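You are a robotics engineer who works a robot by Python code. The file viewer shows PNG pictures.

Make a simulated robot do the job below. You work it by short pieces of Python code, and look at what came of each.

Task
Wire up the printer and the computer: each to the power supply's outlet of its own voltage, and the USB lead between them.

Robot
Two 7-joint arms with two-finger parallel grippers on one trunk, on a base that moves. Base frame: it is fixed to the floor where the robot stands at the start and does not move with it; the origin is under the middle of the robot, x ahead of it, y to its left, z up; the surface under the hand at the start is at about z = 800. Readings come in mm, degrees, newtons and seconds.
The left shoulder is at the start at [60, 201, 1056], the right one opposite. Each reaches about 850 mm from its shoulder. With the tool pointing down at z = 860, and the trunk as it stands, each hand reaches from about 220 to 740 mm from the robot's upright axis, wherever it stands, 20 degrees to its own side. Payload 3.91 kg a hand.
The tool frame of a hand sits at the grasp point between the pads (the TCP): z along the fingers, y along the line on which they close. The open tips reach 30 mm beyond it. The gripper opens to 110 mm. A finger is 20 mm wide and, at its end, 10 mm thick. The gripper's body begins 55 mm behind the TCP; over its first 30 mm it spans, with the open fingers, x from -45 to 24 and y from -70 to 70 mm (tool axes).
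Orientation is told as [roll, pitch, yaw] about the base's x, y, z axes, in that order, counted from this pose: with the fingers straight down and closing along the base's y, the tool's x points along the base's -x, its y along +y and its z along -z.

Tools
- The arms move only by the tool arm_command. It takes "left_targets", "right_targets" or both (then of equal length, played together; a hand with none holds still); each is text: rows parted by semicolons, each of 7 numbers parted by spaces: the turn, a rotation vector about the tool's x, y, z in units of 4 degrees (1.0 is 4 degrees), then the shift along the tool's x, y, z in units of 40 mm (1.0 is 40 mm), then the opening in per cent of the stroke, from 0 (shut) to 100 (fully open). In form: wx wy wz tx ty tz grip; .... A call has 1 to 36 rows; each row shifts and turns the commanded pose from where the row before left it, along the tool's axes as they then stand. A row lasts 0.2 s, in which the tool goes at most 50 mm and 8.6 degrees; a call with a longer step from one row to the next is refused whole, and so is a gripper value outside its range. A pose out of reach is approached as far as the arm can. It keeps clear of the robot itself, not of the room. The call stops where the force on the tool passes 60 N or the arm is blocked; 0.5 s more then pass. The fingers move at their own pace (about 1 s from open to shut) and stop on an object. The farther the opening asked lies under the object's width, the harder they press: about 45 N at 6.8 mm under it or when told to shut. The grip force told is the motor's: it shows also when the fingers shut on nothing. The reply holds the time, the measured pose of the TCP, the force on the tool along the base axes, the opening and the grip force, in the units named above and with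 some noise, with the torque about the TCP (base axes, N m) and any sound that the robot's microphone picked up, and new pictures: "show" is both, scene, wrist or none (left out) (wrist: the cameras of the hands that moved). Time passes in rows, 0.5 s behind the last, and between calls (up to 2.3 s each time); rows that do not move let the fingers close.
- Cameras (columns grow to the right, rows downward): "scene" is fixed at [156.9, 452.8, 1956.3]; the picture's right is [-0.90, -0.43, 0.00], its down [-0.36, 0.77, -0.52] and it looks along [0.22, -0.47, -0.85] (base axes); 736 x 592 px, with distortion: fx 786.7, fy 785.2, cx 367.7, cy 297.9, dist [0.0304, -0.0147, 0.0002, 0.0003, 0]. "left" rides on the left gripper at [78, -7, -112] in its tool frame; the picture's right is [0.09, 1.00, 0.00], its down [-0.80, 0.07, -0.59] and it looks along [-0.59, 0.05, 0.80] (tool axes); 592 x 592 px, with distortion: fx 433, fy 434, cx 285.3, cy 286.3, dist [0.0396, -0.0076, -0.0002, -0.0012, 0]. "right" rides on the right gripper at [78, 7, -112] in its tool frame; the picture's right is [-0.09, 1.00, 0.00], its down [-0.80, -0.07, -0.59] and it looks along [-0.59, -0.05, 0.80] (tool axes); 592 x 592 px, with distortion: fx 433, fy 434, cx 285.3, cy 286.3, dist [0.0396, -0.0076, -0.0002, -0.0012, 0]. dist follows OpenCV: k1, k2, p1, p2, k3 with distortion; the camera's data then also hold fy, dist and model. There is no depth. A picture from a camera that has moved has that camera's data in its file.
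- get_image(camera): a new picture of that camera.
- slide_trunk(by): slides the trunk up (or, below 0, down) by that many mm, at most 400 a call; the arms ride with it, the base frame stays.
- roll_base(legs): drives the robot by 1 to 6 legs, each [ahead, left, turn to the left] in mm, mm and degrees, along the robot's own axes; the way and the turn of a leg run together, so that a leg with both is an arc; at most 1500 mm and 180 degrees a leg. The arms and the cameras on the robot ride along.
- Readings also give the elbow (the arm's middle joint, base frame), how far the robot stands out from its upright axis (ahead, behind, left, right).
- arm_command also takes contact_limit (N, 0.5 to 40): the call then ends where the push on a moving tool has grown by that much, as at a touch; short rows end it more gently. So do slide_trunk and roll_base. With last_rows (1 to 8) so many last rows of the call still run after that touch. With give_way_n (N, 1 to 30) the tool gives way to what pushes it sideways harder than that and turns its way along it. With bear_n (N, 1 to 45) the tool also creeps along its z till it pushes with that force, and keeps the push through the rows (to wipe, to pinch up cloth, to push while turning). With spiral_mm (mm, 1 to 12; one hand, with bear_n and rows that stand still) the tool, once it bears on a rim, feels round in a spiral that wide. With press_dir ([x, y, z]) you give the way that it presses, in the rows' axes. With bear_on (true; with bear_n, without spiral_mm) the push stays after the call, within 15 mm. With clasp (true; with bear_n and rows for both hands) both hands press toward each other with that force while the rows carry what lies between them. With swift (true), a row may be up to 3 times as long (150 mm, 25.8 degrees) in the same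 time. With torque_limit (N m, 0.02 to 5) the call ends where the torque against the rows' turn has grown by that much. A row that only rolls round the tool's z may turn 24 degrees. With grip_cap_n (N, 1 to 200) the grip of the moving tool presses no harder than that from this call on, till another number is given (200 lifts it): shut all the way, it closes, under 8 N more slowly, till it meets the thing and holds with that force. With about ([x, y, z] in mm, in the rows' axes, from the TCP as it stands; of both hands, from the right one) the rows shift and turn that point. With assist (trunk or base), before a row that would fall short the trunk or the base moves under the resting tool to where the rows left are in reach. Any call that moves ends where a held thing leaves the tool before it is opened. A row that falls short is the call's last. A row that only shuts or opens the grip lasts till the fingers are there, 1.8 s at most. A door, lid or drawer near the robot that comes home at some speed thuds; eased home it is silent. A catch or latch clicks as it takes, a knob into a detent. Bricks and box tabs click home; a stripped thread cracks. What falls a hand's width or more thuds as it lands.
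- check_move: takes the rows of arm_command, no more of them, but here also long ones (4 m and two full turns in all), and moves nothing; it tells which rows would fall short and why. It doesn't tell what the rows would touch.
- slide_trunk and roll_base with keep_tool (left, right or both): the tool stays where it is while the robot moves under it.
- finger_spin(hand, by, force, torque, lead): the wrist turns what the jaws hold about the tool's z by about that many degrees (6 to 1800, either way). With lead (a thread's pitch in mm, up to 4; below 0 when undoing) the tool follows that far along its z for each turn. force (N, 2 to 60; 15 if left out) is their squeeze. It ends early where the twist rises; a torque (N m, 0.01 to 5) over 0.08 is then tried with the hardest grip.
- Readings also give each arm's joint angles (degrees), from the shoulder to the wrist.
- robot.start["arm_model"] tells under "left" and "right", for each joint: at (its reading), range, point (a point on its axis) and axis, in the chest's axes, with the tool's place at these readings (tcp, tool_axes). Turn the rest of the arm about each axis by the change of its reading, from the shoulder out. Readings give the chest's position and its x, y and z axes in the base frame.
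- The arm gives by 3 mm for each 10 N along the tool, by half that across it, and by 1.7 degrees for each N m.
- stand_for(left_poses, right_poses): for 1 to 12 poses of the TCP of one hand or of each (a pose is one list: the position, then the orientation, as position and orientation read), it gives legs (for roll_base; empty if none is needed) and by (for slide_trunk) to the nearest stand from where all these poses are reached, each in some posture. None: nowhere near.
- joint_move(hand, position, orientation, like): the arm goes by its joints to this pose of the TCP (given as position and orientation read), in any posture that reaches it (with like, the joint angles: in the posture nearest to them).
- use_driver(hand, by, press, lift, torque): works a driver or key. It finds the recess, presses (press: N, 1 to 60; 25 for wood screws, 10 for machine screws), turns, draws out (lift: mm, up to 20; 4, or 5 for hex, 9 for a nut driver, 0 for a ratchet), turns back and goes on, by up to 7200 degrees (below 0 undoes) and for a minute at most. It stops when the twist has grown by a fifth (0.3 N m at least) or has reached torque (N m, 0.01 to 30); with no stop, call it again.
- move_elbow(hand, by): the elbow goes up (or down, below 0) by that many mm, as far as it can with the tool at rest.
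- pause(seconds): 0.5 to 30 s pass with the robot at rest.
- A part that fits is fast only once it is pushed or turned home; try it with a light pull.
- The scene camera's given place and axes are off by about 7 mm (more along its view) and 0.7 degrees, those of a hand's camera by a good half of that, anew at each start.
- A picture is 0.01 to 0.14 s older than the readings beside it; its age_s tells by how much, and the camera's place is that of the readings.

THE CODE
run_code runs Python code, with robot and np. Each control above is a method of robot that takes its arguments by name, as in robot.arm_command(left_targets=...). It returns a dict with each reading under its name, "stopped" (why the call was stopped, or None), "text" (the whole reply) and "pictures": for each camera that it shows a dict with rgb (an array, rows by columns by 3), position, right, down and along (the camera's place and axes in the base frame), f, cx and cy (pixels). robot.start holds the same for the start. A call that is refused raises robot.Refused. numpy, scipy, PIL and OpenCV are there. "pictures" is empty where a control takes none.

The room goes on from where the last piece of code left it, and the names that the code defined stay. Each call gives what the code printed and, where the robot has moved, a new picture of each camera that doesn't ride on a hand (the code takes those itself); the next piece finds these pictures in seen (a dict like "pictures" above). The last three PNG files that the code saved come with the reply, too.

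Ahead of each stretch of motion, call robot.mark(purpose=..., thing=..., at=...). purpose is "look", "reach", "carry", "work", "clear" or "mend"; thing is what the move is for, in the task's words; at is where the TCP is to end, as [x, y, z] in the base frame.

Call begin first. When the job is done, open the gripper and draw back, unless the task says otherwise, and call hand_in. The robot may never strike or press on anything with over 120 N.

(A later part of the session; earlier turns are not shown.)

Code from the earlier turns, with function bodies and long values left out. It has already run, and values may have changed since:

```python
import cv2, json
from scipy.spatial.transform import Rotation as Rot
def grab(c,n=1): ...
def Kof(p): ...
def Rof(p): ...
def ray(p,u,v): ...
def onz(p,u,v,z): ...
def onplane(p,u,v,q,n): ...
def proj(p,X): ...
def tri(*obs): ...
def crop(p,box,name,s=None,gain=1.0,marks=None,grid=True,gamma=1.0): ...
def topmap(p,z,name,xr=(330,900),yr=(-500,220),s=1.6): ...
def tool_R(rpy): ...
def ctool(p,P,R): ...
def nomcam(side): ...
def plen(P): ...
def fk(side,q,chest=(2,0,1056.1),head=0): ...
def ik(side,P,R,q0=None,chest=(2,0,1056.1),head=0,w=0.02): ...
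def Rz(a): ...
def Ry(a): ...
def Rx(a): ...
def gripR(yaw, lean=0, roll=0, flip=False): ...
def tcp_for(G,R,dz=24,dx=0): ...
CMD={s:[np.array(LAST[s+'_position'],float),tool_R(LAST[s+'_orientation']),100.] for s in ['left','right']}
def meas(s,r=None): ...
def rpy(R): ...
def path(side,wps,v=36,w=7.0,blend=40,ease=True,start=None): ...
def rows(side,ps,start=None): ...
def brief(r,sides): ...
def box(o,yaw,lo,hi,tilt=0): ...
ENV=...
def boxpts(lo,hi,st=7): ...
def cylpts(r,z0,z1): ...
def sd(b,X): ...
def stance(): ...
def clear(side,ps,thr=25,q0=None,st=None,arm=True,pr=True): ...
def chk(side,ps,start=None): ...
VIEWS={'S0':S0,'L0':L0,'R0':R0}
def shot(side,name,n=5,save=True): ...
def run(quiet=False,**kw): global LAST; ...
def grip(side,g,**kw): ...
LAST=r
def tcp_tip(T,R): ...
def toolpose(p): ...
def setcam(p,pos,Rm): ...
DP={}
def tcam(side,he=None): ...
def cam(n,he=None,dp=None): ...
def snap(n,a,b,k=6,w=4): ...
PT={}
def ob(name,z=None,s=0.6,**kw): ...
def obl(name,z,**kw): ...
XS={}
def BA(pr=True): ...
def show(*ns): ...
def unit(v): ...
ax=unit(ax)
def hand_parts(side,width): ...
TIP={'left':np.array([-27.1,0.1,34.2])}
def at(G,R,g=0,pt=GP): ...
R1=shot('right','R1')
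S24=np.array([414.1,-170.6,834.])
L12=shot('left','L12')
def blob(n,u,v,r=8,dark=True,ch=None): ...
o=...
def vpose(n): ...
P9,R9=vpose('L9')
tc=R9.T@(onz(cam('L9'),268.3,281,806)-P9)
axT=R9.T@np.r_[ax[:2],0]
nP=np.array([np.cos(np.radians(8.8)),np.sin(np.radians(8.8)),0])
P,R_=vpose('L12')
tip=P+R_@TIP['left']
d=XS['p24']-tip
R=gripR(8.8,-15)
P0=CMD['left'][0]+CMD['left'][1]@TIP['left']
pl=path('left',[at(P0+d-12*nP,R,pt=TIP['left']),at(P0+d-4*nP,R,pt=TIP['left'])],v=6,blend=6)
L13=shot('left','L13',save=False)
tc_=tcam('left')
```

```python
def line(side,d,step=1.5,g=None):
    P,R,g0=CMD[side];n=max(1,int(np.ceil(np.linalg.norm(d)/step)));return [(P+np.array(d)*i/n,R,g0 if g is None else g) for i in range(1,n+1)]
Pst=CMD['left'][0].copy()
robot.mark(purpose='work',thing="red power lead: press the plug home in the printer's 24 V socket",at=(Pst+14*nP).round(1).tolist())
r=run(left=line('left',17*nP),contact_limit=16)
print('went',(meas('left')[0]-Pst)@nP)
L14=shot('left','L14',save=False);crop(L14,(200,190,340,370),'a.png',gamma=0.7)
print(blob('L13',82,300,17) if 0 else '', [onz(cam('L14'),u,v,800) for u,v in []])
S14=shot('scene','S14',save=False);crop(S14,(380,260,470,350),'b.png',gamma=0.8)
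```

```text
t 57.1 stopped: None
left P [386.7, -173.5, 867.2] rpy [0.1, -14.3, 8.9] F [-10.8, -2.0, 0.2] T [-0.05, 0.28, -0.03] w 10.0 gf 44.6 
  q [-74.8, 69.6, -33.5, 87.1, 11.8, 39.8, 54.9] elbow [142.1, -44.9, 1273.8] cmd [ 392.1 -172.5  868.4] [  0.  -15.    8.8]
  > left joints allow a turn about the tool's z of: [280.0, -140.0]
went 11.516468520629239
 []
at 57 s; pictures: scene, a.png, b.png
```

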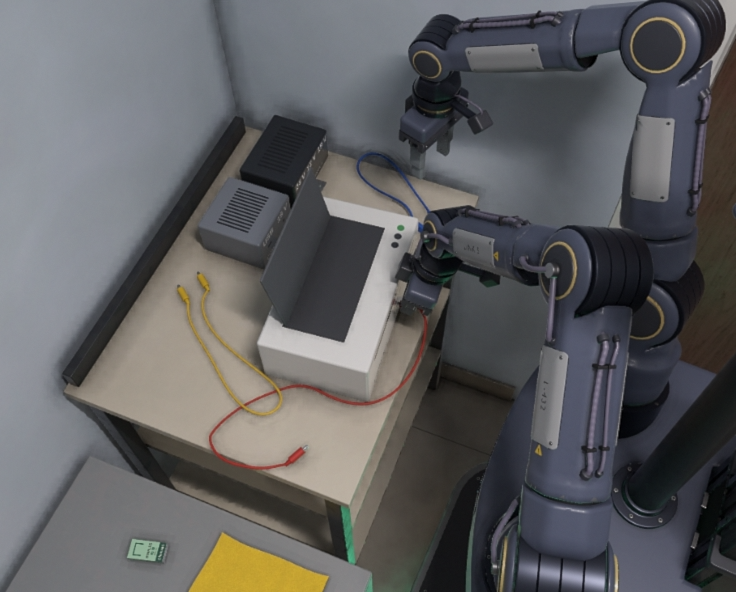

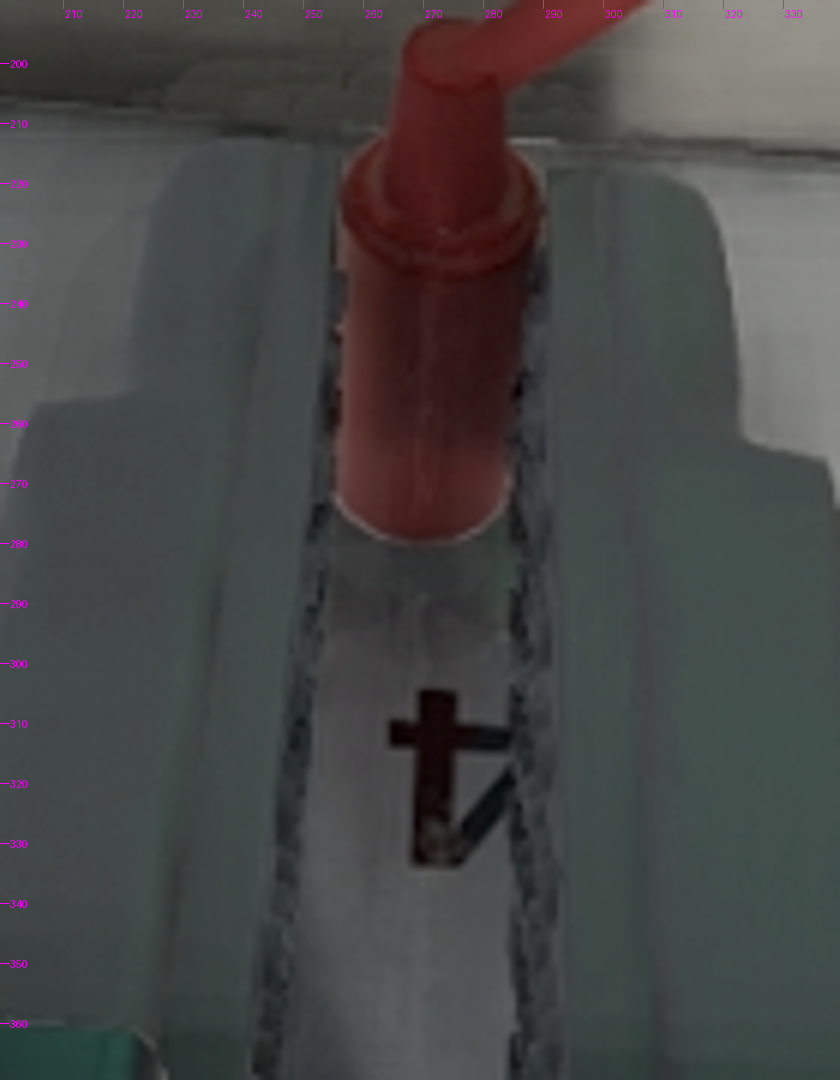

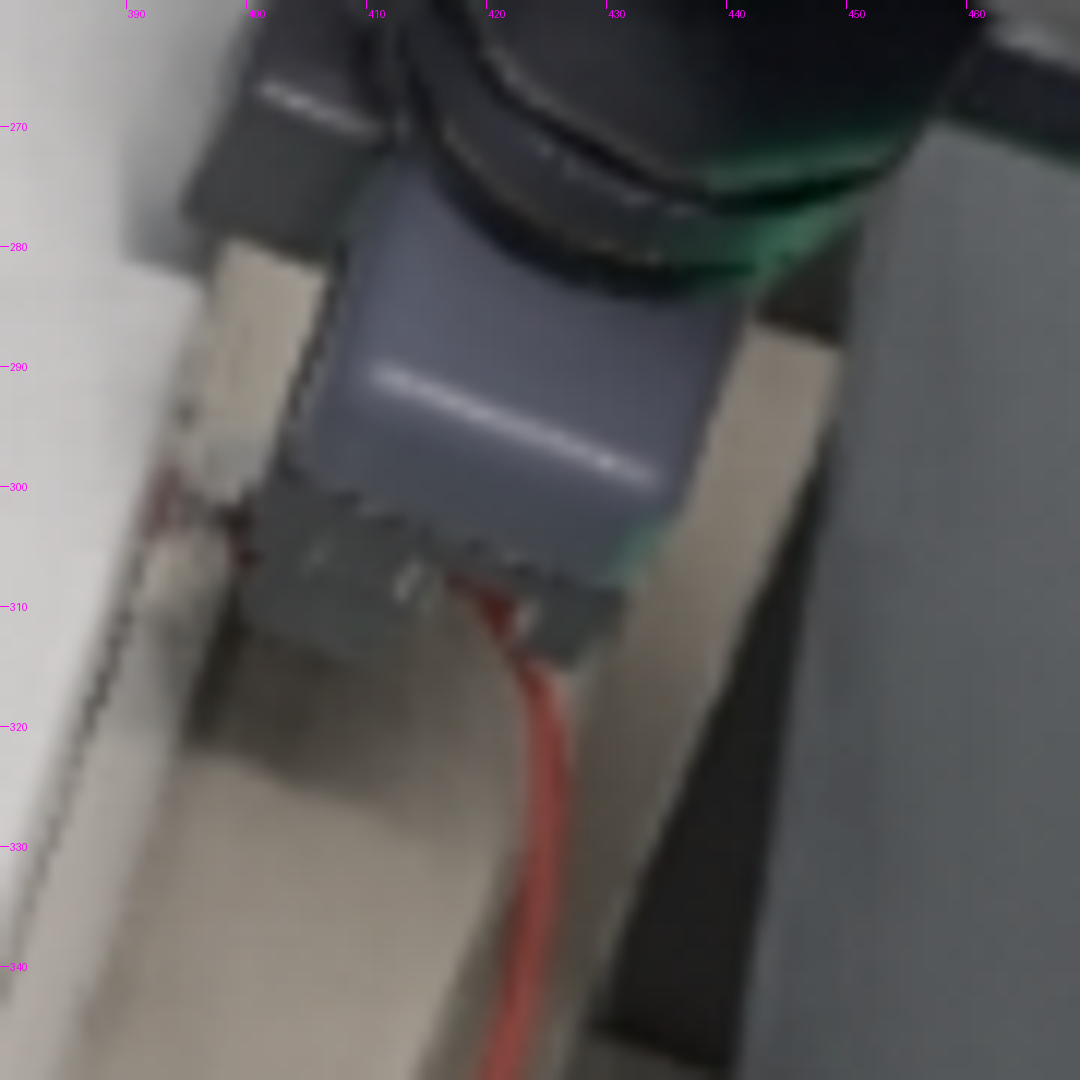

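```python
c13=cam('L13');f4=onplane(c13,270.2,320.7,XS['p24'],nP);s0=onplane(c13,267.2,290.2,XS['p24'],nP);h4=f4[2]-s0[2];print('h4',h4)
upT=R9.T@np.array([0,0,1.])
def depth(v):
    ss=np.arange(-5,15,.05);vv=proj(tcam('left'),TIP['left']-ss[:,None]*axT+h4*upT)[:,1];return ss[np.argmin(abs(vv-v))]
ss=np.arange(0,15,.05);vv=proj(tcam('left'),TIP['left']-ss[:,None]*axT+5.7*upT)[:,1];print('pin length',ss[np.argmin(abs(vv-279.7))])
print('depth L13',depth(320.7),'L14',depth(304.5))
r=run(left=line('left',5*nP,1.0),contact_limit=10)
print('went',(meas('left')[0]-Pst)@nP)
L15=shot('left','L15',save=False);crop(L15,(230,250,310,340),'a.png',gamma=0.7)
print(snap('L15',(269,303),(274,303),k=2,w=6),snap('L14',(269,303),(274,303),k=2,w=6))
```

```text
h4 15.091224273771672
pin length 10.65
depth L13 -3.7000000000000046 L14 7.399999999999956
t 58.3 stopped: None
left P [390.0, -173.2, 866.5] rpy [0.2, -14.1, 8.9] F [-13.9, -2.9, 0.8] T [-0.07, 0.33, -0.04] w 10.0 gf 45.0 
  q [-74.2, 69.8, -33.5, 86.6, 11.7, 40.0, 54.6] elbow [147.0, -43.4, 1270.0] cmd [ 397.  -171.7  868.4] [  0.  -15.    8.8]
  > left joints allow a turn about the tool's z of: [270.0, -140.0]
  > heard: snap
went 14.823517930288087
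[[269.  303.8]
 [274.  298.6]] [[269.  304.4]
 [274.  304.5]]
at 58 s; pictures: scene, a.png
```

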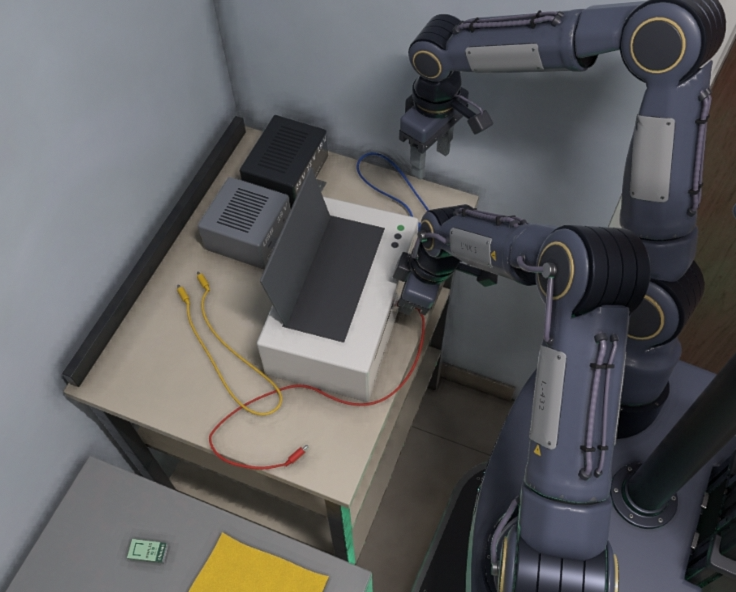

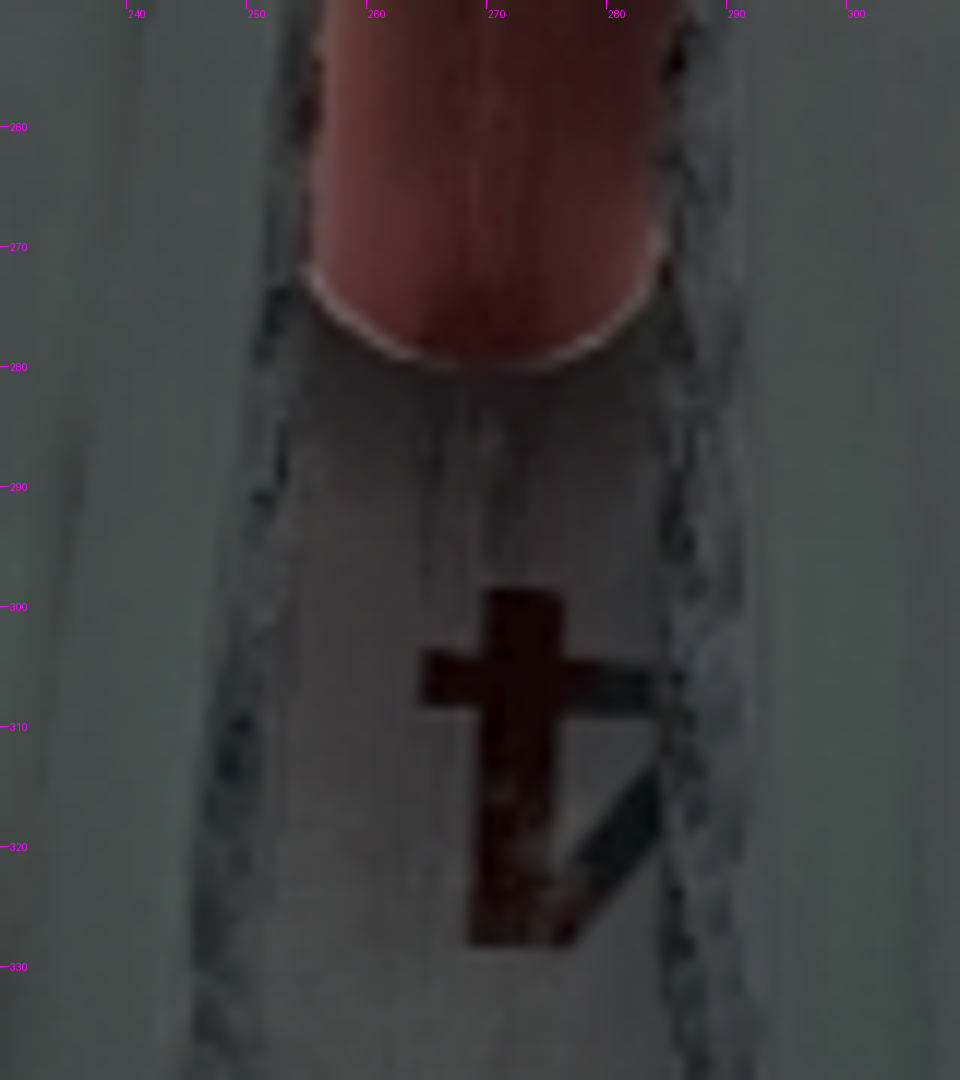

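```python
print('depth',depth(298.5))
robot.mark(purpose='work',thing="red power lead: light pull on the plug in the printer",at=(Pst+14*nP).round(1).tolist())
pl=line('left',-9.2*nP,2.5);r=run(left=pl+[pl[-1]]*3)
L16=shot('left','L16',save=False);v=snap('L16',(272,299),(274,299),k=2,w=3.5)[:,1].mean();print(v,'depth',depth(v))
```

```text
depth 11.199999999999942
t 59.8 stopped: None
left P [389.6, -173.1, 866.1] rpy [0.1, -15.3, 8.9] F [3.1, -1.5, -1.7] T [-0.04, -0.04, -0.06] w 10.0 gf 45.6 
  q [-75.2, 69.8, -33.9, 87.4, 11.5, 38.9, 55.3] elbow [143.8, -47.3, 1271.4] cmd [ 387.9 -173.1  868.4] [  0.  -15.    8.8]
  > left joints allow a turn about the tool's z of: [280.0, -140.0]
299.4 depth 10.649999999999945
at 60 s; pictures: scene
```

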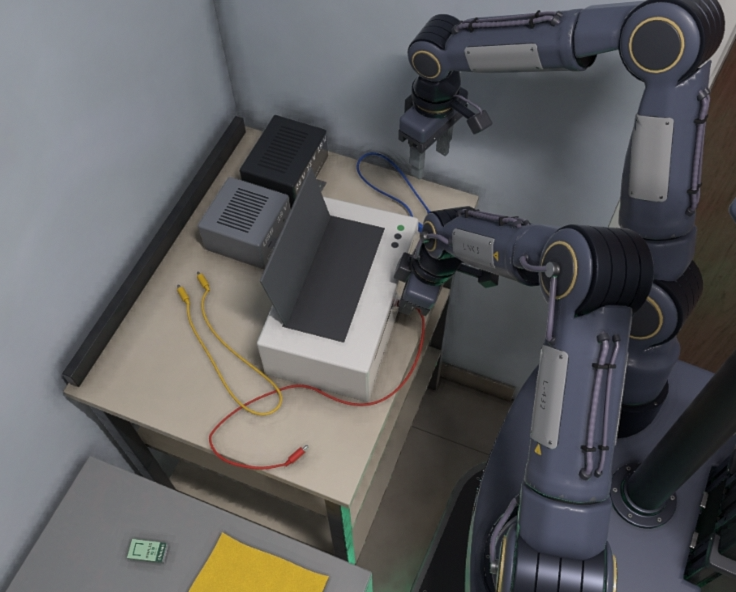

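```python
ENV['rwall']=box((391.8,-488,0),3.5,(-250,-100,0),(700,0,2500))
robot.mark(purpose='clear',thing='red power lead, seated in the printer',at=[330,300,1080])
P,R,_=CMD['left'];r=run(left=[(P+1.6*nP,R,26)]*3,quiet=True)
P,R,_=CMD['left']
pl=path('left',[(P-75*R[:,2],R,26),((335,-40,1040),gripR(5,-5),40),((330,300,1080),gripR(15),40)],v=38)
pr_=path('right',[((440,-350,950),gripR(70),45)],w=6.5)
clear('left',pl);clear('right',pr_);chk('left',pl);chk('right',pr_)
robot.mark(purpose='reach',thing='USB lead: small plug (left hand draws back)',at=[440,-385,835])
r=run(left=pl,right=pr_)
R2=shot('right','R2');S17=shot('scene','S17')
```

```text
17 rows; clear: {('fing', 'printer'): (11.6, 0)} 
  q_end [-68. -12. -62. 111. -31.  79.  29.] ikerr 0.0
15 rows; clear: {} 
  q_end [ 24.  23.  11. 100. -29.  56. -68.] ikerr 0.0
check: every row is in reach
check: every row is in reach
t 65.1 stopped: None
left P [329.6, 299.1, 1081.8] rpy [0.3, -0.3, 15.3] F [0.0, 0.1, 0.0] T [-0.03, -0.01, 0.02] w 43.3 gf 0.1 
  q [-69.8, -13.6, -61.6, 111.4, -32.6, 80.3, 31.4] elbow [31.3, 383.6, 1337.2] cmd [ 330.  300. 1080.] [ 0.  0. 15.]
right P [438.9, -347.7, 950.9] rpy [-0.2, -0.2, 69.9] F [0.1, -0.8, -0.2] T [-0.01, -0.01, 0.01] w 49.8 gf 0.0 
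  q [23.0, 22.5, 9.7, 100.1, -28.0, 55.7, -68.4] elbow [178.9, -355.6, 1330.2] cmd [ 440. -350.  950.] [ 0.  0. 70.]
  > left joints allow a turn about the tool's z of: [230.0, -150.0]
  > right joints allow a turn about the tool's z of: [310.0, -110.0]
at 65 s; pictures: scene, R2.png, S17.png
```

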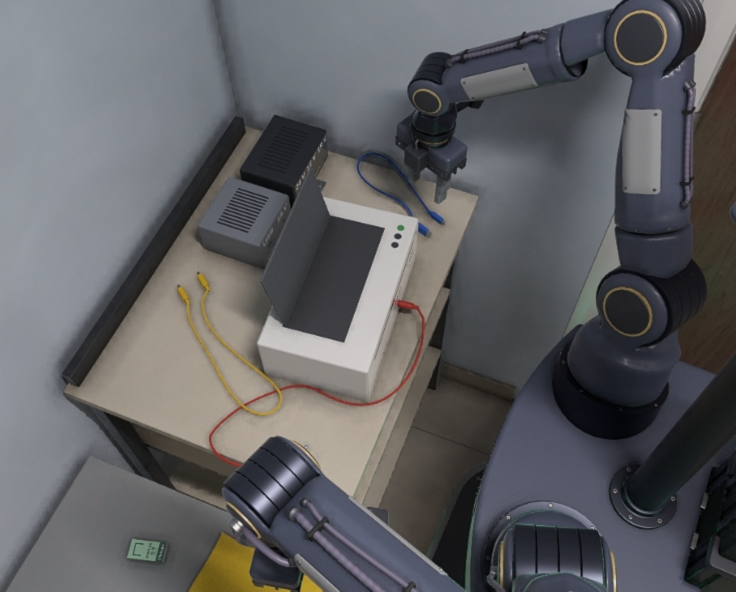

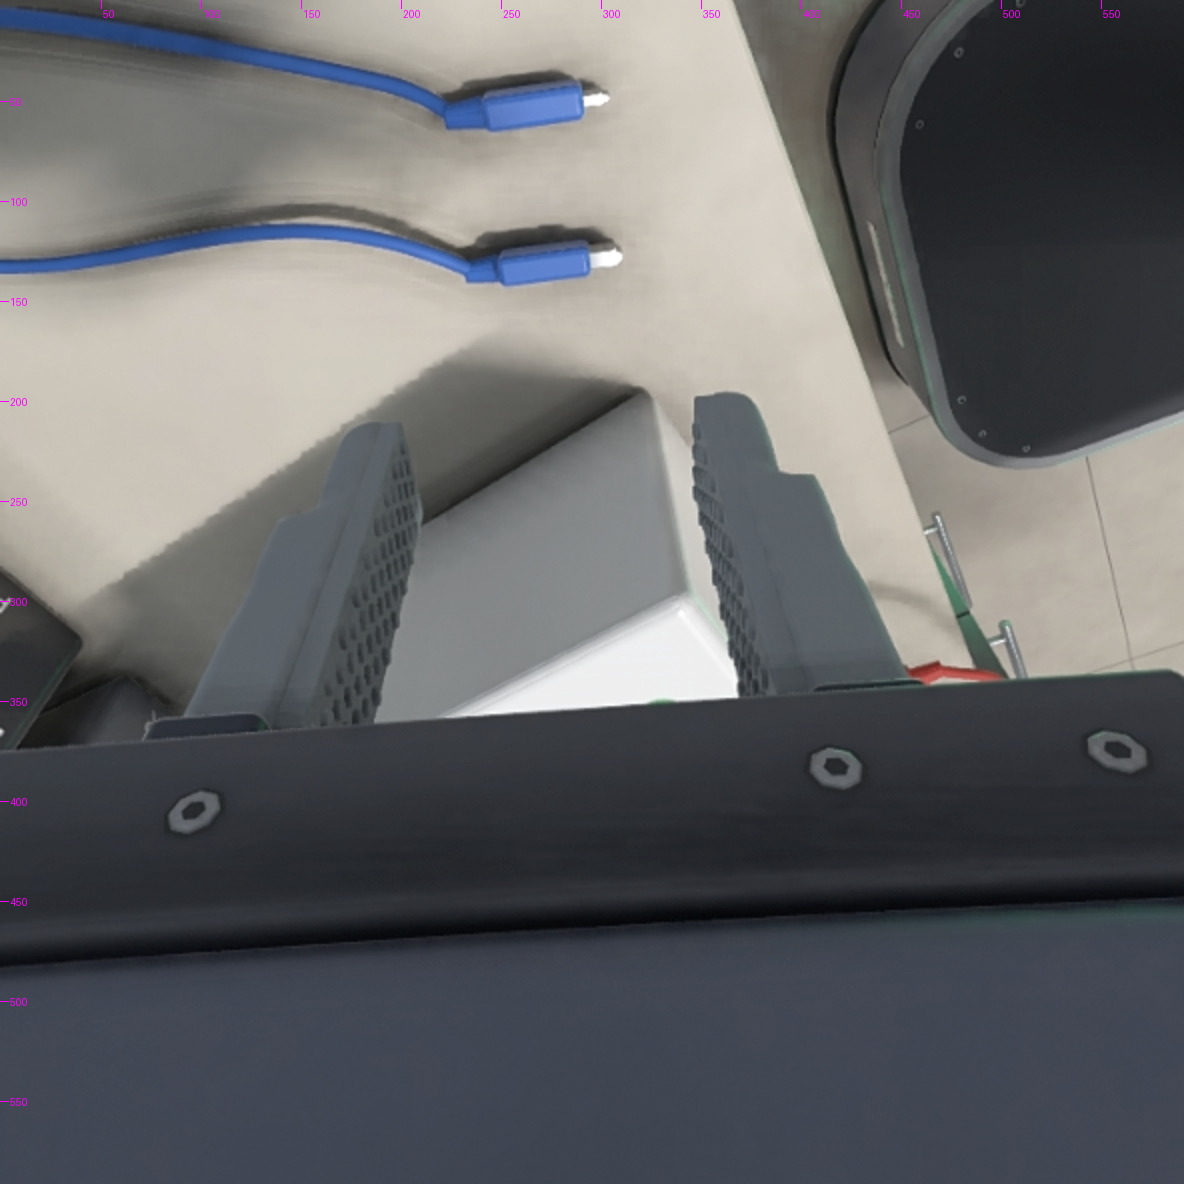

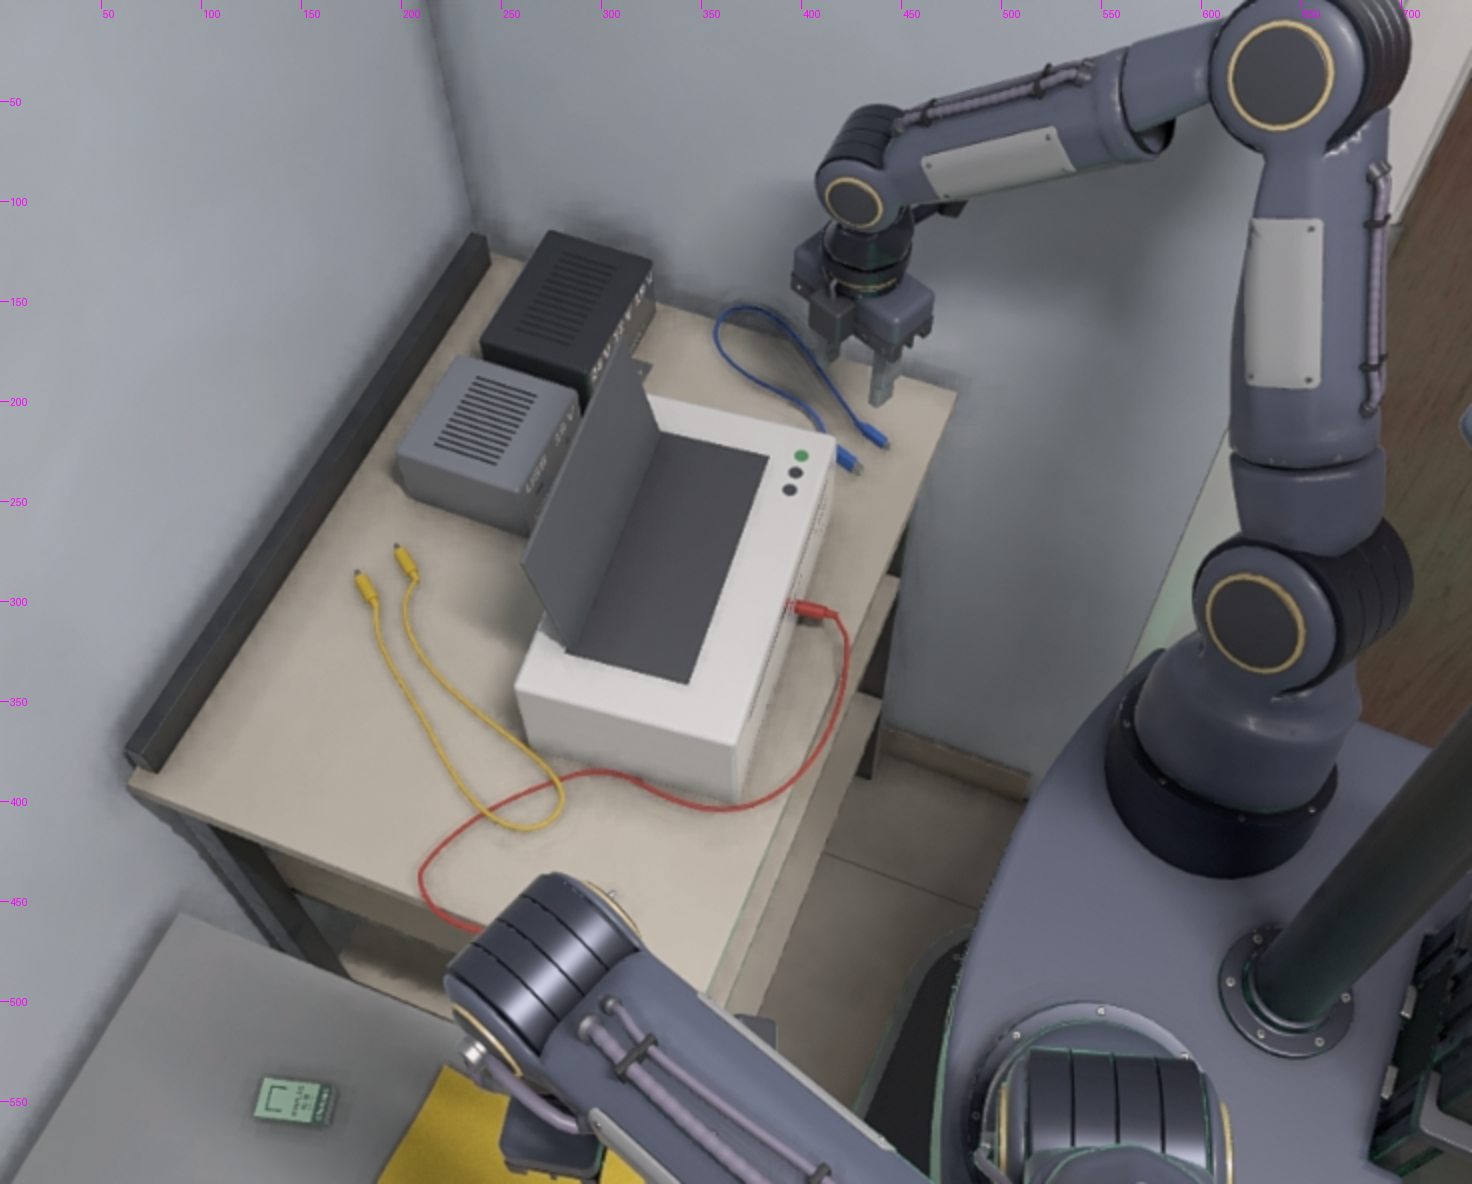

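```python
crop(R2,(210,30,320,150),'a.png',gamma=1.1)
crop(S17,(405,195,455,245),'b.png',gamma=0.9)
```

```text
at 65 s; pictures: a.png, b.png
```

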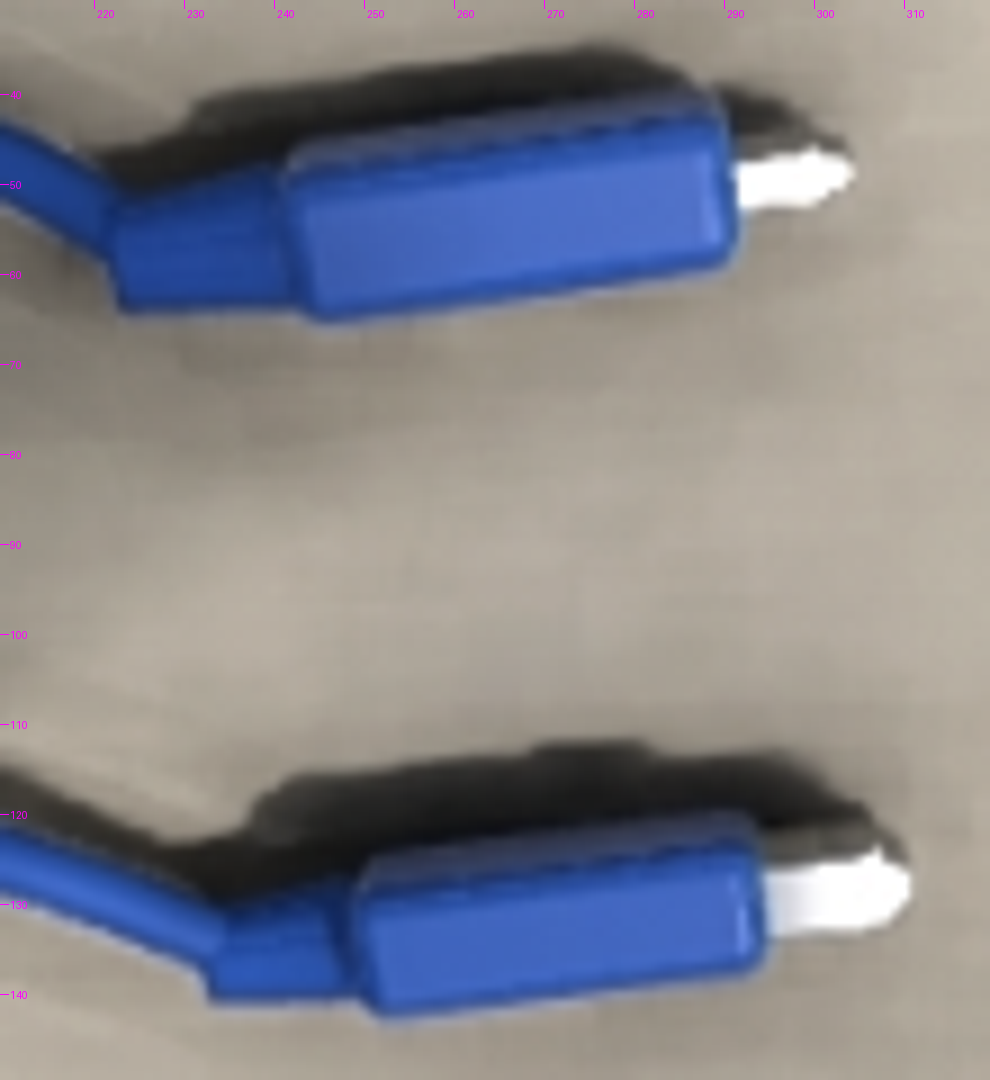

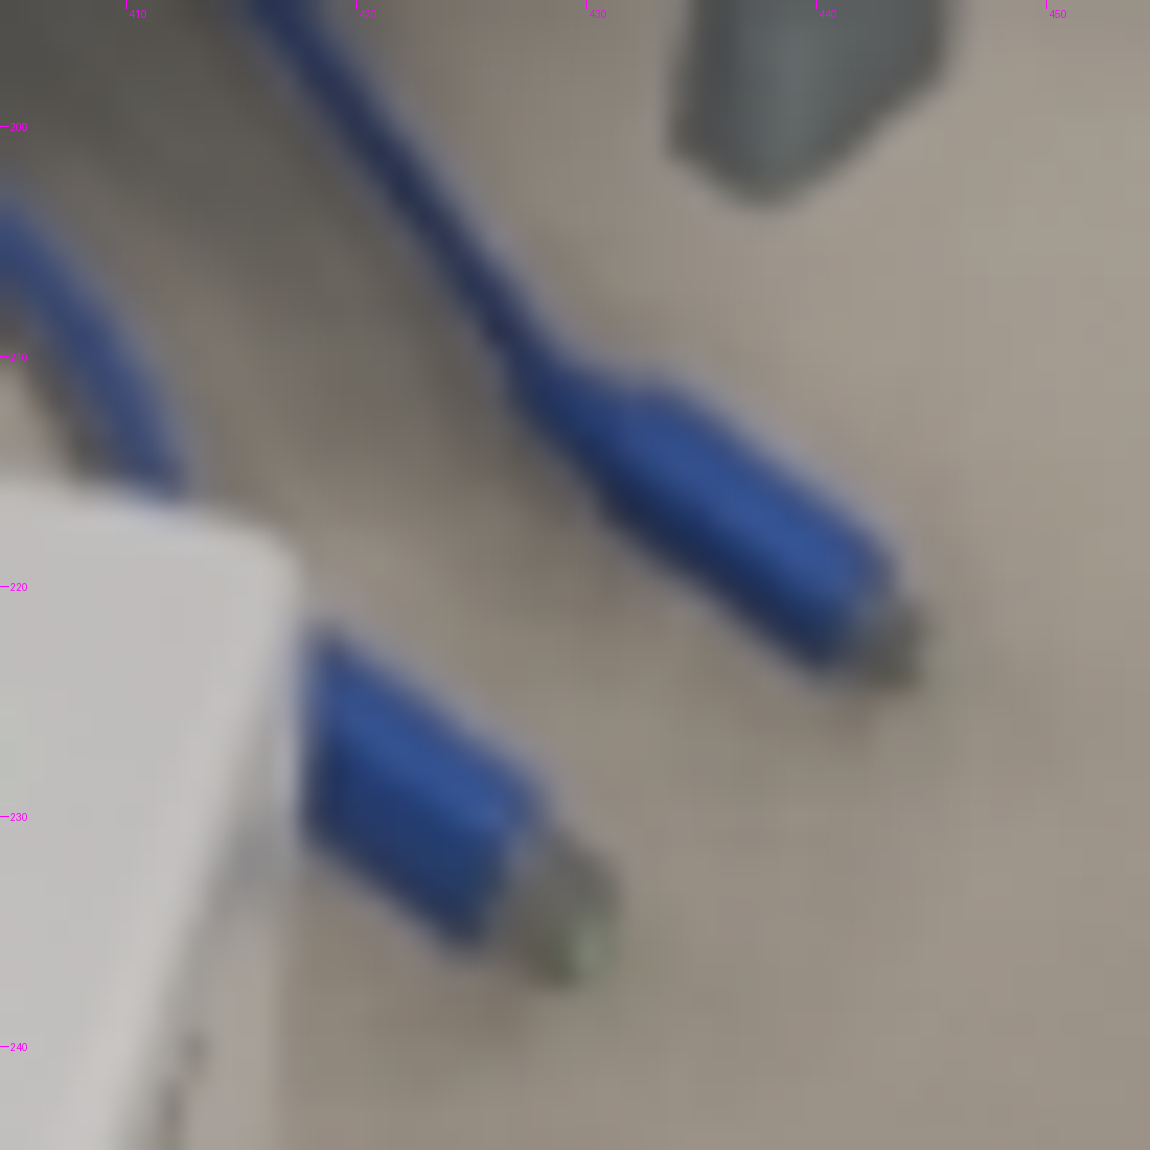

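```python
ob('C_tf',R1=(227,84.5),R2=(290.3,51.3),R0=(66.5,112),S17=(442,219.3,1));ob('C_tr',R1=(231,123.7),R2=(243,57.3),R0=(68.5,139.5))
ob('A_tf',R1=(285,87.3),R2=(294,130.5),R0=(111,126.5),S17=(427,229.8,1));ob('A_tr',R1=(286.5,126.5),R2=(250.7,135.8),R0=(111.5,153.5))
ob('C_re',R1=(233,137),R2=(222,57.5),R0=(70.7,149.5),s=.8);ob('A_re',R1=(288.5,139),R2=(233,135.5),R0=(114,162.5),s=.8)
obl('tableF',(800,.5),R2=(370,12,452,240))
ob('prn_bFR',(800,.7),R1=(357,57),R2=(321,192),L12=(0,246),s=2)
BA();show('C_tf','C_tr','A_tf','A_tr','C_re','A_re','p24','pUSB','prn_bFR')
c=cam('R2')
for nm,z,a,b in [('C',XS['C_tf'][2],(266,45.7),(267.5,62.5)),('A',XS['A_tf'][2],(271,125.7),(272.5,140.7))]:
    print(nm,'thick',np.linalg.norm(onz(c,*a,z-1)-onz(c,*b,z-1)))
print('C metal',np.linalg.norm(onz(c,291.3,49.5,810)-onz(c,304.5,48.7,810)),'A metal',np.linalg.norm(onz(c,294.7,130,814)-onz(c,311,128,814)))
print('base',[tri((c,u,v),(cam('S17'),a,b)) for u,v,a,b in [(479,26,477,478)]])
for z in (150,250,300): print(z,[onz(c,u,v,z)[:2].round() for u,v in [(440,0),(415,45),(420,100),(447,182),(475,220),(510,234),(590,210)]])
```

```text
left [2.63, 4.8, 3.11, 0.0, -0.38, 0.09] +- [0.39, 0.44, 0.92, 0.12, 0.13, 0.11]
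right [-3.16, 1.79, 1.91, -0.46, -0.06, 0.07] +- [0.49, 0.57, 0.91, 0.17, 0.16, 0.11]
scene [3.39, 6.16, -0.61, 0.08, -0.47, -0.05] +- [4.08, 3.68, 3.15, 0.16, 0.17, 0.12]
tip dz,dx [-3.6  0.6] cost 47.5 n 209
big res {('prn_bBL', 'L0'): [0.2, 1.6], ('prn_bBL', 'L1'): [0.6, -3.3], ('prn_bBL', 'L6'): [2.0, -0.0], ('prn_bFR', 'R1'): [-2.7, 1.2], ('prn_bFR', 'R2'): [-0.4, 1.6], ('prn_bFR', 'L12'): [1.5, -2.8]}
C_tf [ 417.1 -381.   811.9] +- [0.6 0.6 1.7]
C_tr [ 440.2 -388.8  811.8] +- [0.6 0.6 1.8]
A_tf [ 431.4 -345.7  814.8] +- [0.6 0.6 1.5]
A_tr [ 454.7 -353.4  814.6] +- [0.7 0.6 1.6]
C_re [ 450.6 -392.8  806.5] +- [0.7 0.6 2.1]
A_re [ 465.1 -356.1  808.3] +- [0.8 0.6 1.9]
p24 [ 411.5 -170.   841.1] +- [0.6 0.6 0.8]
pUSB [ 424.1 -249.   841.1] +- [0.5 0.5 0.7]
prn_bFR [ 433.9 -298.1  800.5] +- [1.  0.9 0.7]
C thick 7.509761241380178
A thick 8.234652377049647
C metal 6.716803705381924 A metal 9.110523370360472
base [(array([ 174.8, -183.2,  225. ]), [27.7, 27.7])]
150 [array([ 181., -244.]), array([ 237., -196.]), array([253., -99.]), array([242.,  95.]), array([204., 218.]), array([136., 292.]), array([-36., 306.])]
250 [array([ 205., -263.]), array([ 256., -220.]), array([ 269., -134.]), array([260.,  39.]), array([226., 148.]), array([166., 214.]), array([ 12., 227.])]
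300 [array([ 218., -272.]), array([ 265., -232.]), array([ 278., -151.]), array([269.,  11.]), array([237., 113.]), array([181., 175.]), array([ 37., 187.])]
at 65 s; pictures: none, as the robot has not moved
```

```python
aC=unit(np.r_[(XS['C_tf']-XS['C_tr'])[:2],0]);yawC=np.degrees(np.arctan2(aC[1],aC[0]));eC=np.array([aC[1],-aC[0],0]);print(yawC,eC)
Cc=XS['C_tf']-14*aC;Cc[2]=0
RC=gripR(yawC)
def pC(t,z,g=18.2): return (Cc+t*eC+[0,0,z+29.4],RC,g)
robot.mark(purpose='reach',thing='USB lead: small plug',at=pC(-15.75,812)[0].round(1).tolist())
pl=path('right',[((436,-358,900),gripR(135),25),pC(-15.75,830)],w=6.5,v=25,blend=25)
clear('right',pl);chk('right',pl)
r=run(right=pl)
R3=shot('right','R3')
```

```text
161.18028008214176 [0.3 0.9 0. ]
16 rows; clear: {('cam', 'rwall'): (19.9, 6), ('elbow', 'rwall'): (17.8, 15)} 
  q_end [  43.   34.   23.  100.  -43.   48. -156.] ikerr 0.0
check: every row is in reach
t 68.8 stopped: None
right P [425.9, -398.5, 859.4] rpy [0.1, -0.2, 161.1] F [-0.2, -0.6, -0.3] T [-0.01, 0.0, 0.0] w 20.5 gf 0.1 
  q [42.8, 33.2, 22.0, 100.8, -42.6, 47.5, -156.7] elbow [193.0, -417.8, 1278.6] cmd [ 425.2 -400.4  859.4] [  0.    0.  161.2]
  > right joints allow a turn about the tool's z of: [360.0, -20.0]
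at 69 s; pictures: scene, R3.png
```

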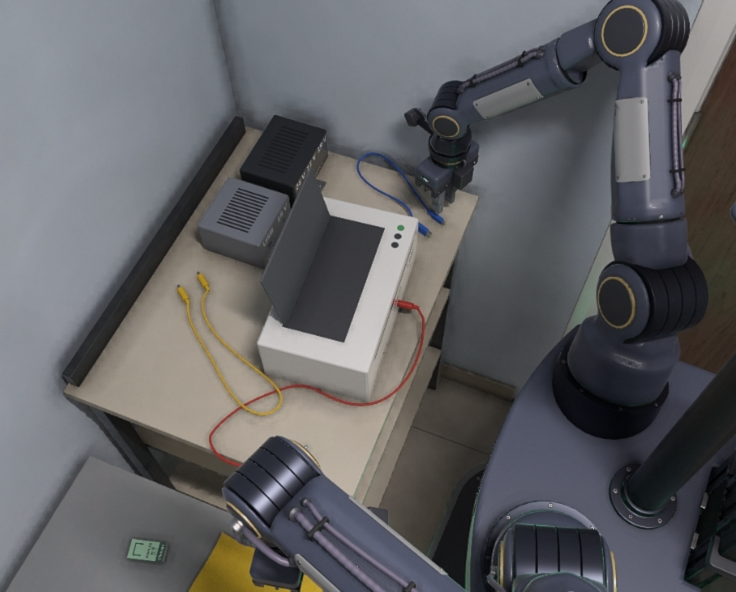

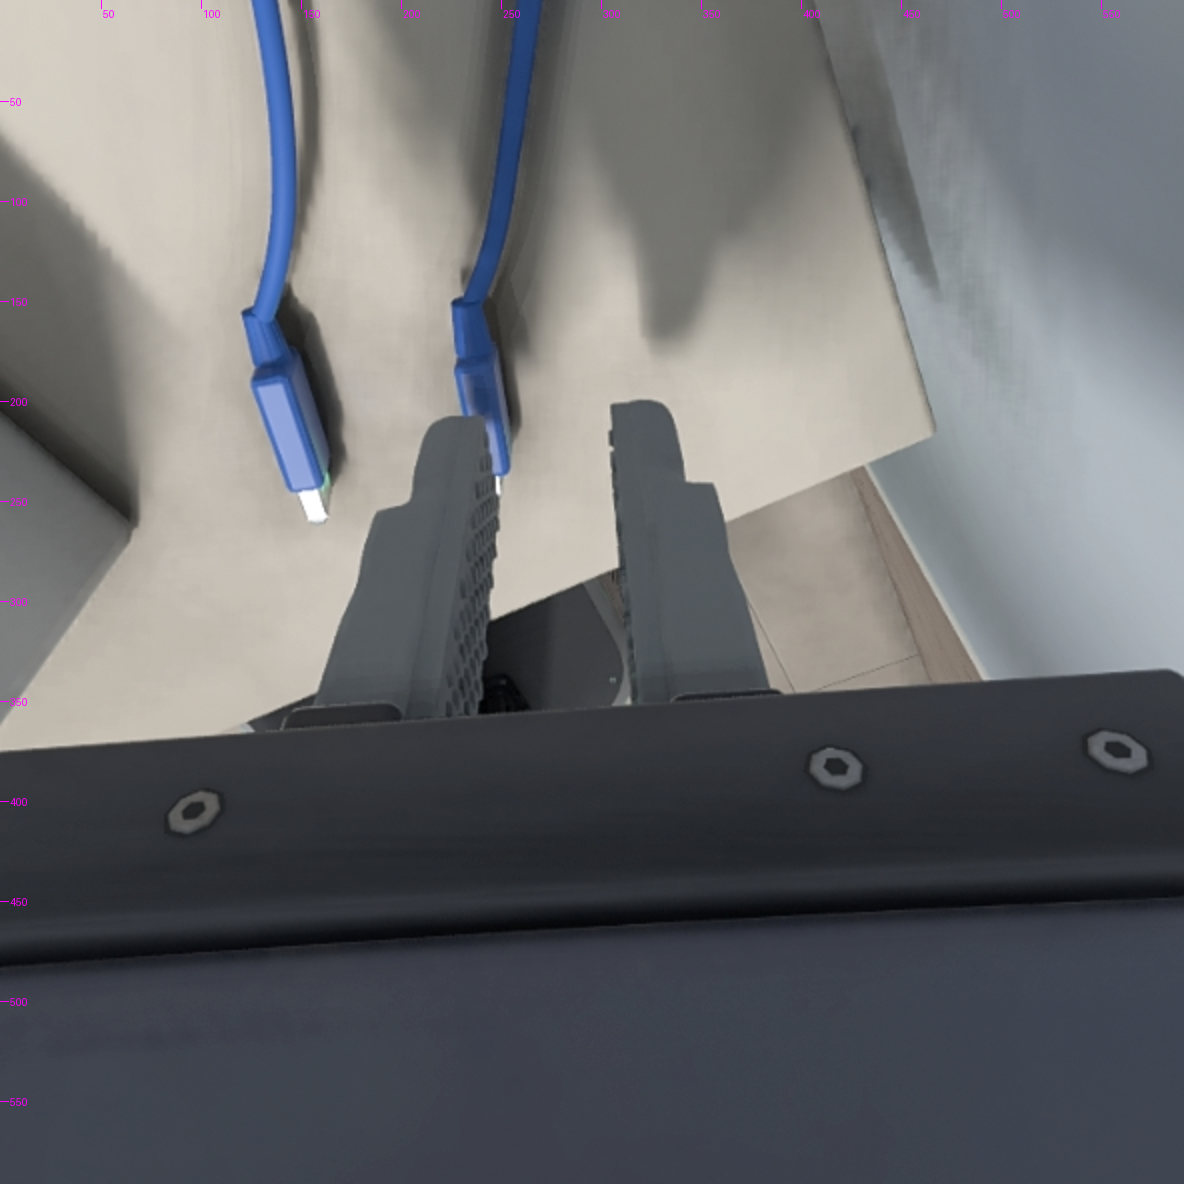

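```python
print(LAST['stands out'])
crop(R3,(110,140,270,270),'a.png',marks=proj(cam('R3'),[XS[k] for k in ['C_tf','C_tr','A_tf','A_tr','C_re','A_re']]))
c=cam('R3');print('baseboard',[onz(c,u,v,0) for u,v in [(424,238),(466,338)]],'top edge',[[onz(c,u,v,z) for u,v in [(434,234),(491,338)]] for z in (60,80)])
print([onz(cam('L11'),u,v,0) for u,v in [(68,0),(165,66)]])
```

```text
[524.0, 287.0, 458.0, 485.0]
baseboard [array([-175.5, -534.6,    0. ]), array([-577.3, -568.6,   -0. ])] top edge [[array([-133.1, -552.6,   60. ]), array([-540.5, -624.9,   60. ])], [array([-119.3, -550. ,   80. ]), array([-517.7, -620.7,   80. ])]]
[array([ 192.8, -512.1,    0. ]), array([ 390.6, -485.7,    0. ])]
at 69 s; pictures: a.png
```

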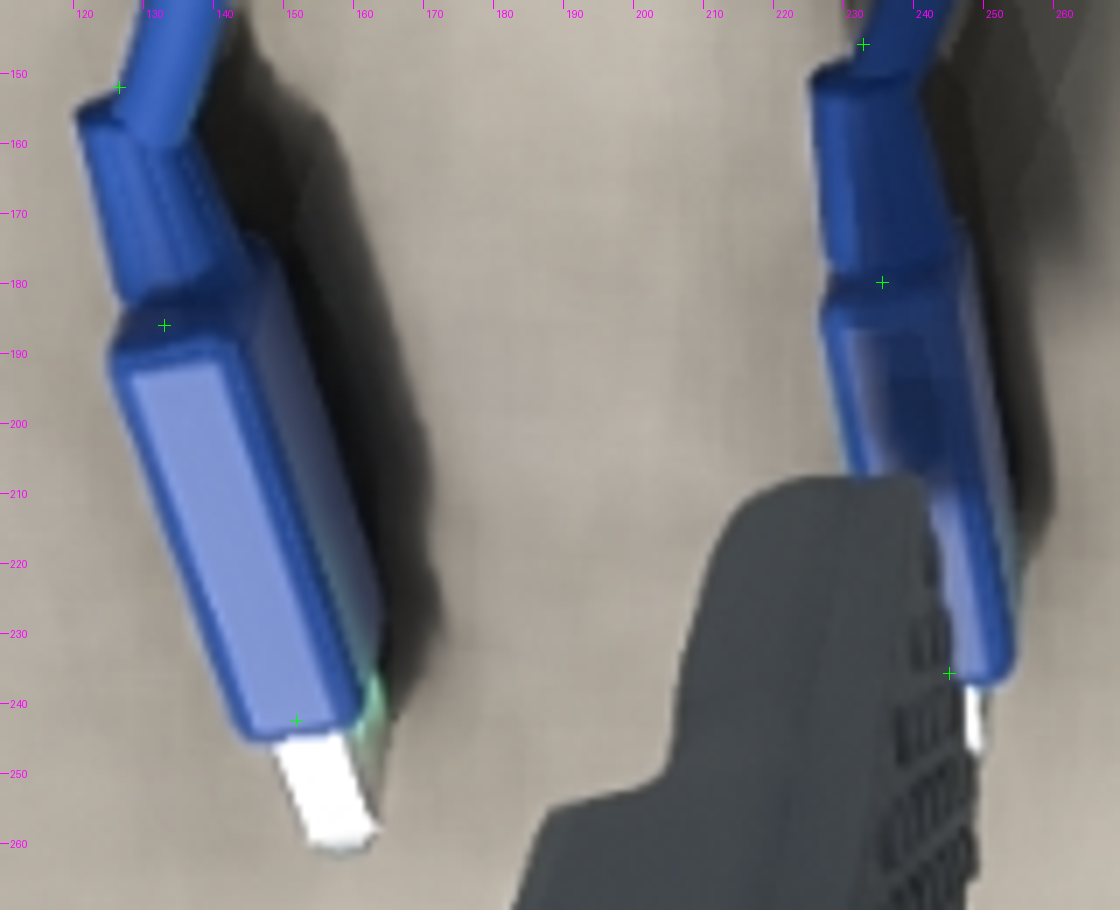

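```python
ob('C_tr',R3=(236,182.5));ob('A_tr',R3=(134,188.5));ob('A_tf',R3=(152.3,245));ob('C_re',R3=(232.7,150),s=.8);ob('A_re',R3=(128.5,155.5),s=.8);ob('C_tf',R3=(246,238,1.5));ob('tabFR',R3=(467.5,216.5),s=1)
obl('tableF',(800,.5),R3=(372,257,455,221))
BA();show('C_tf','C_tr','A_tf','A_tr');P3,R3_=vpose('R3');offR=P3-VIEWS['R3']['cmd'][0];print('true-cmd',offR)
aC=unit(np.r_[(XS['C_tf']-XS['C_tr'])[:2],0]);eC=np.array([aC[1],-aC[0],0]);Cc=XS['C_tf']-14*aC-offR;Cc[2]=0
robot.mark(purpose='work',thing='USB lead: roll the small plug onto its flat side',at=pC(3,807.5)[0].round(1).tolist())
pl=[pC(-15.75,z) for z in (824,819,816,814.5,813.5,812.5,811.5,810.5,809.5,808.5)]
r=run(right=pl,contact_limit=2.5)
R4=shot('right','R4',save=False);crop(R4,(190,140,340,290),'a.png',gamma=.8)
```

```text
left [2.61, 4.76, 2.88, -0.0, -0.37, 0.08] +- [0.38, 0.44, 0.84, 0.12, 0.13, 0.1]
right [-3.04, 2.04, 1.64, -0.4, -0.08, 0.11] +- [0.47, 0.49, 0.83, 0.14, 0.14, 0.1]
scene [3.16, 7.0, 0.27, 0.06, -0.46, -0.05] +- [4.04, 3.57, 3.06, 0.16, 0.17, 0.11]
tip dz,dx [-3.8  0.6] cost 49.5 n 229
big res {('prn_bBL', 'L0'): [0.2, 1.6], ('prn_bBL', 'L1'): [0.6, -3.3], ('prn_bBL', 'L6'): [2.0, -0.0], ('prn_bFR', 'R1'): [-2.6, 1.0], ('prn_bFR', 'L12'): [1.8, -2.8]}
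C_tf [ 416.8 -380.9  813.3] +- [0.4 0.4 0.9]
C_tr [ 439.8 -388.8  813.2] +- [0.4 0.4 0.8]
A_tf [ 431.  -345.7  816.3] +- [0.4 0.4 0.8]
A_tr [ 454.3 -353.5  815.9] +- [0.4 0.4 0.8]
true-cmd [0.5 1.2 0.3]
t 71.2 stopped: stopped in row 9 (right hand): the force on the tool changed by as much as was asked; the commanded pose now lies on the row's line, as far along as the tool got
right P [424.1, -399.5, 843.6] rpy [0.1, -0.2, 161.0] F [-0.5, 0.2, 0.5] T [-0.01, 0.01, 0.02] w 20.5 gf 0.1 
  q [42.8, 35.4, 20.8, 100.9, -44.2, 45.2, -155.7] elbow [202.4, -421.0, 1268.8] cmd [ 424.5 -401.5  843.6] [  0.    0.  161.2]
  > right joints allow a turn about the tool's z of: [360.0, -20.0]
  > stopped in row 9 (right hand): the force on the tool changed by as much as was asked; the commanded pose now lies on the row's line, as far along as the tool got
at 71 s; pictures: scene, a.png
```

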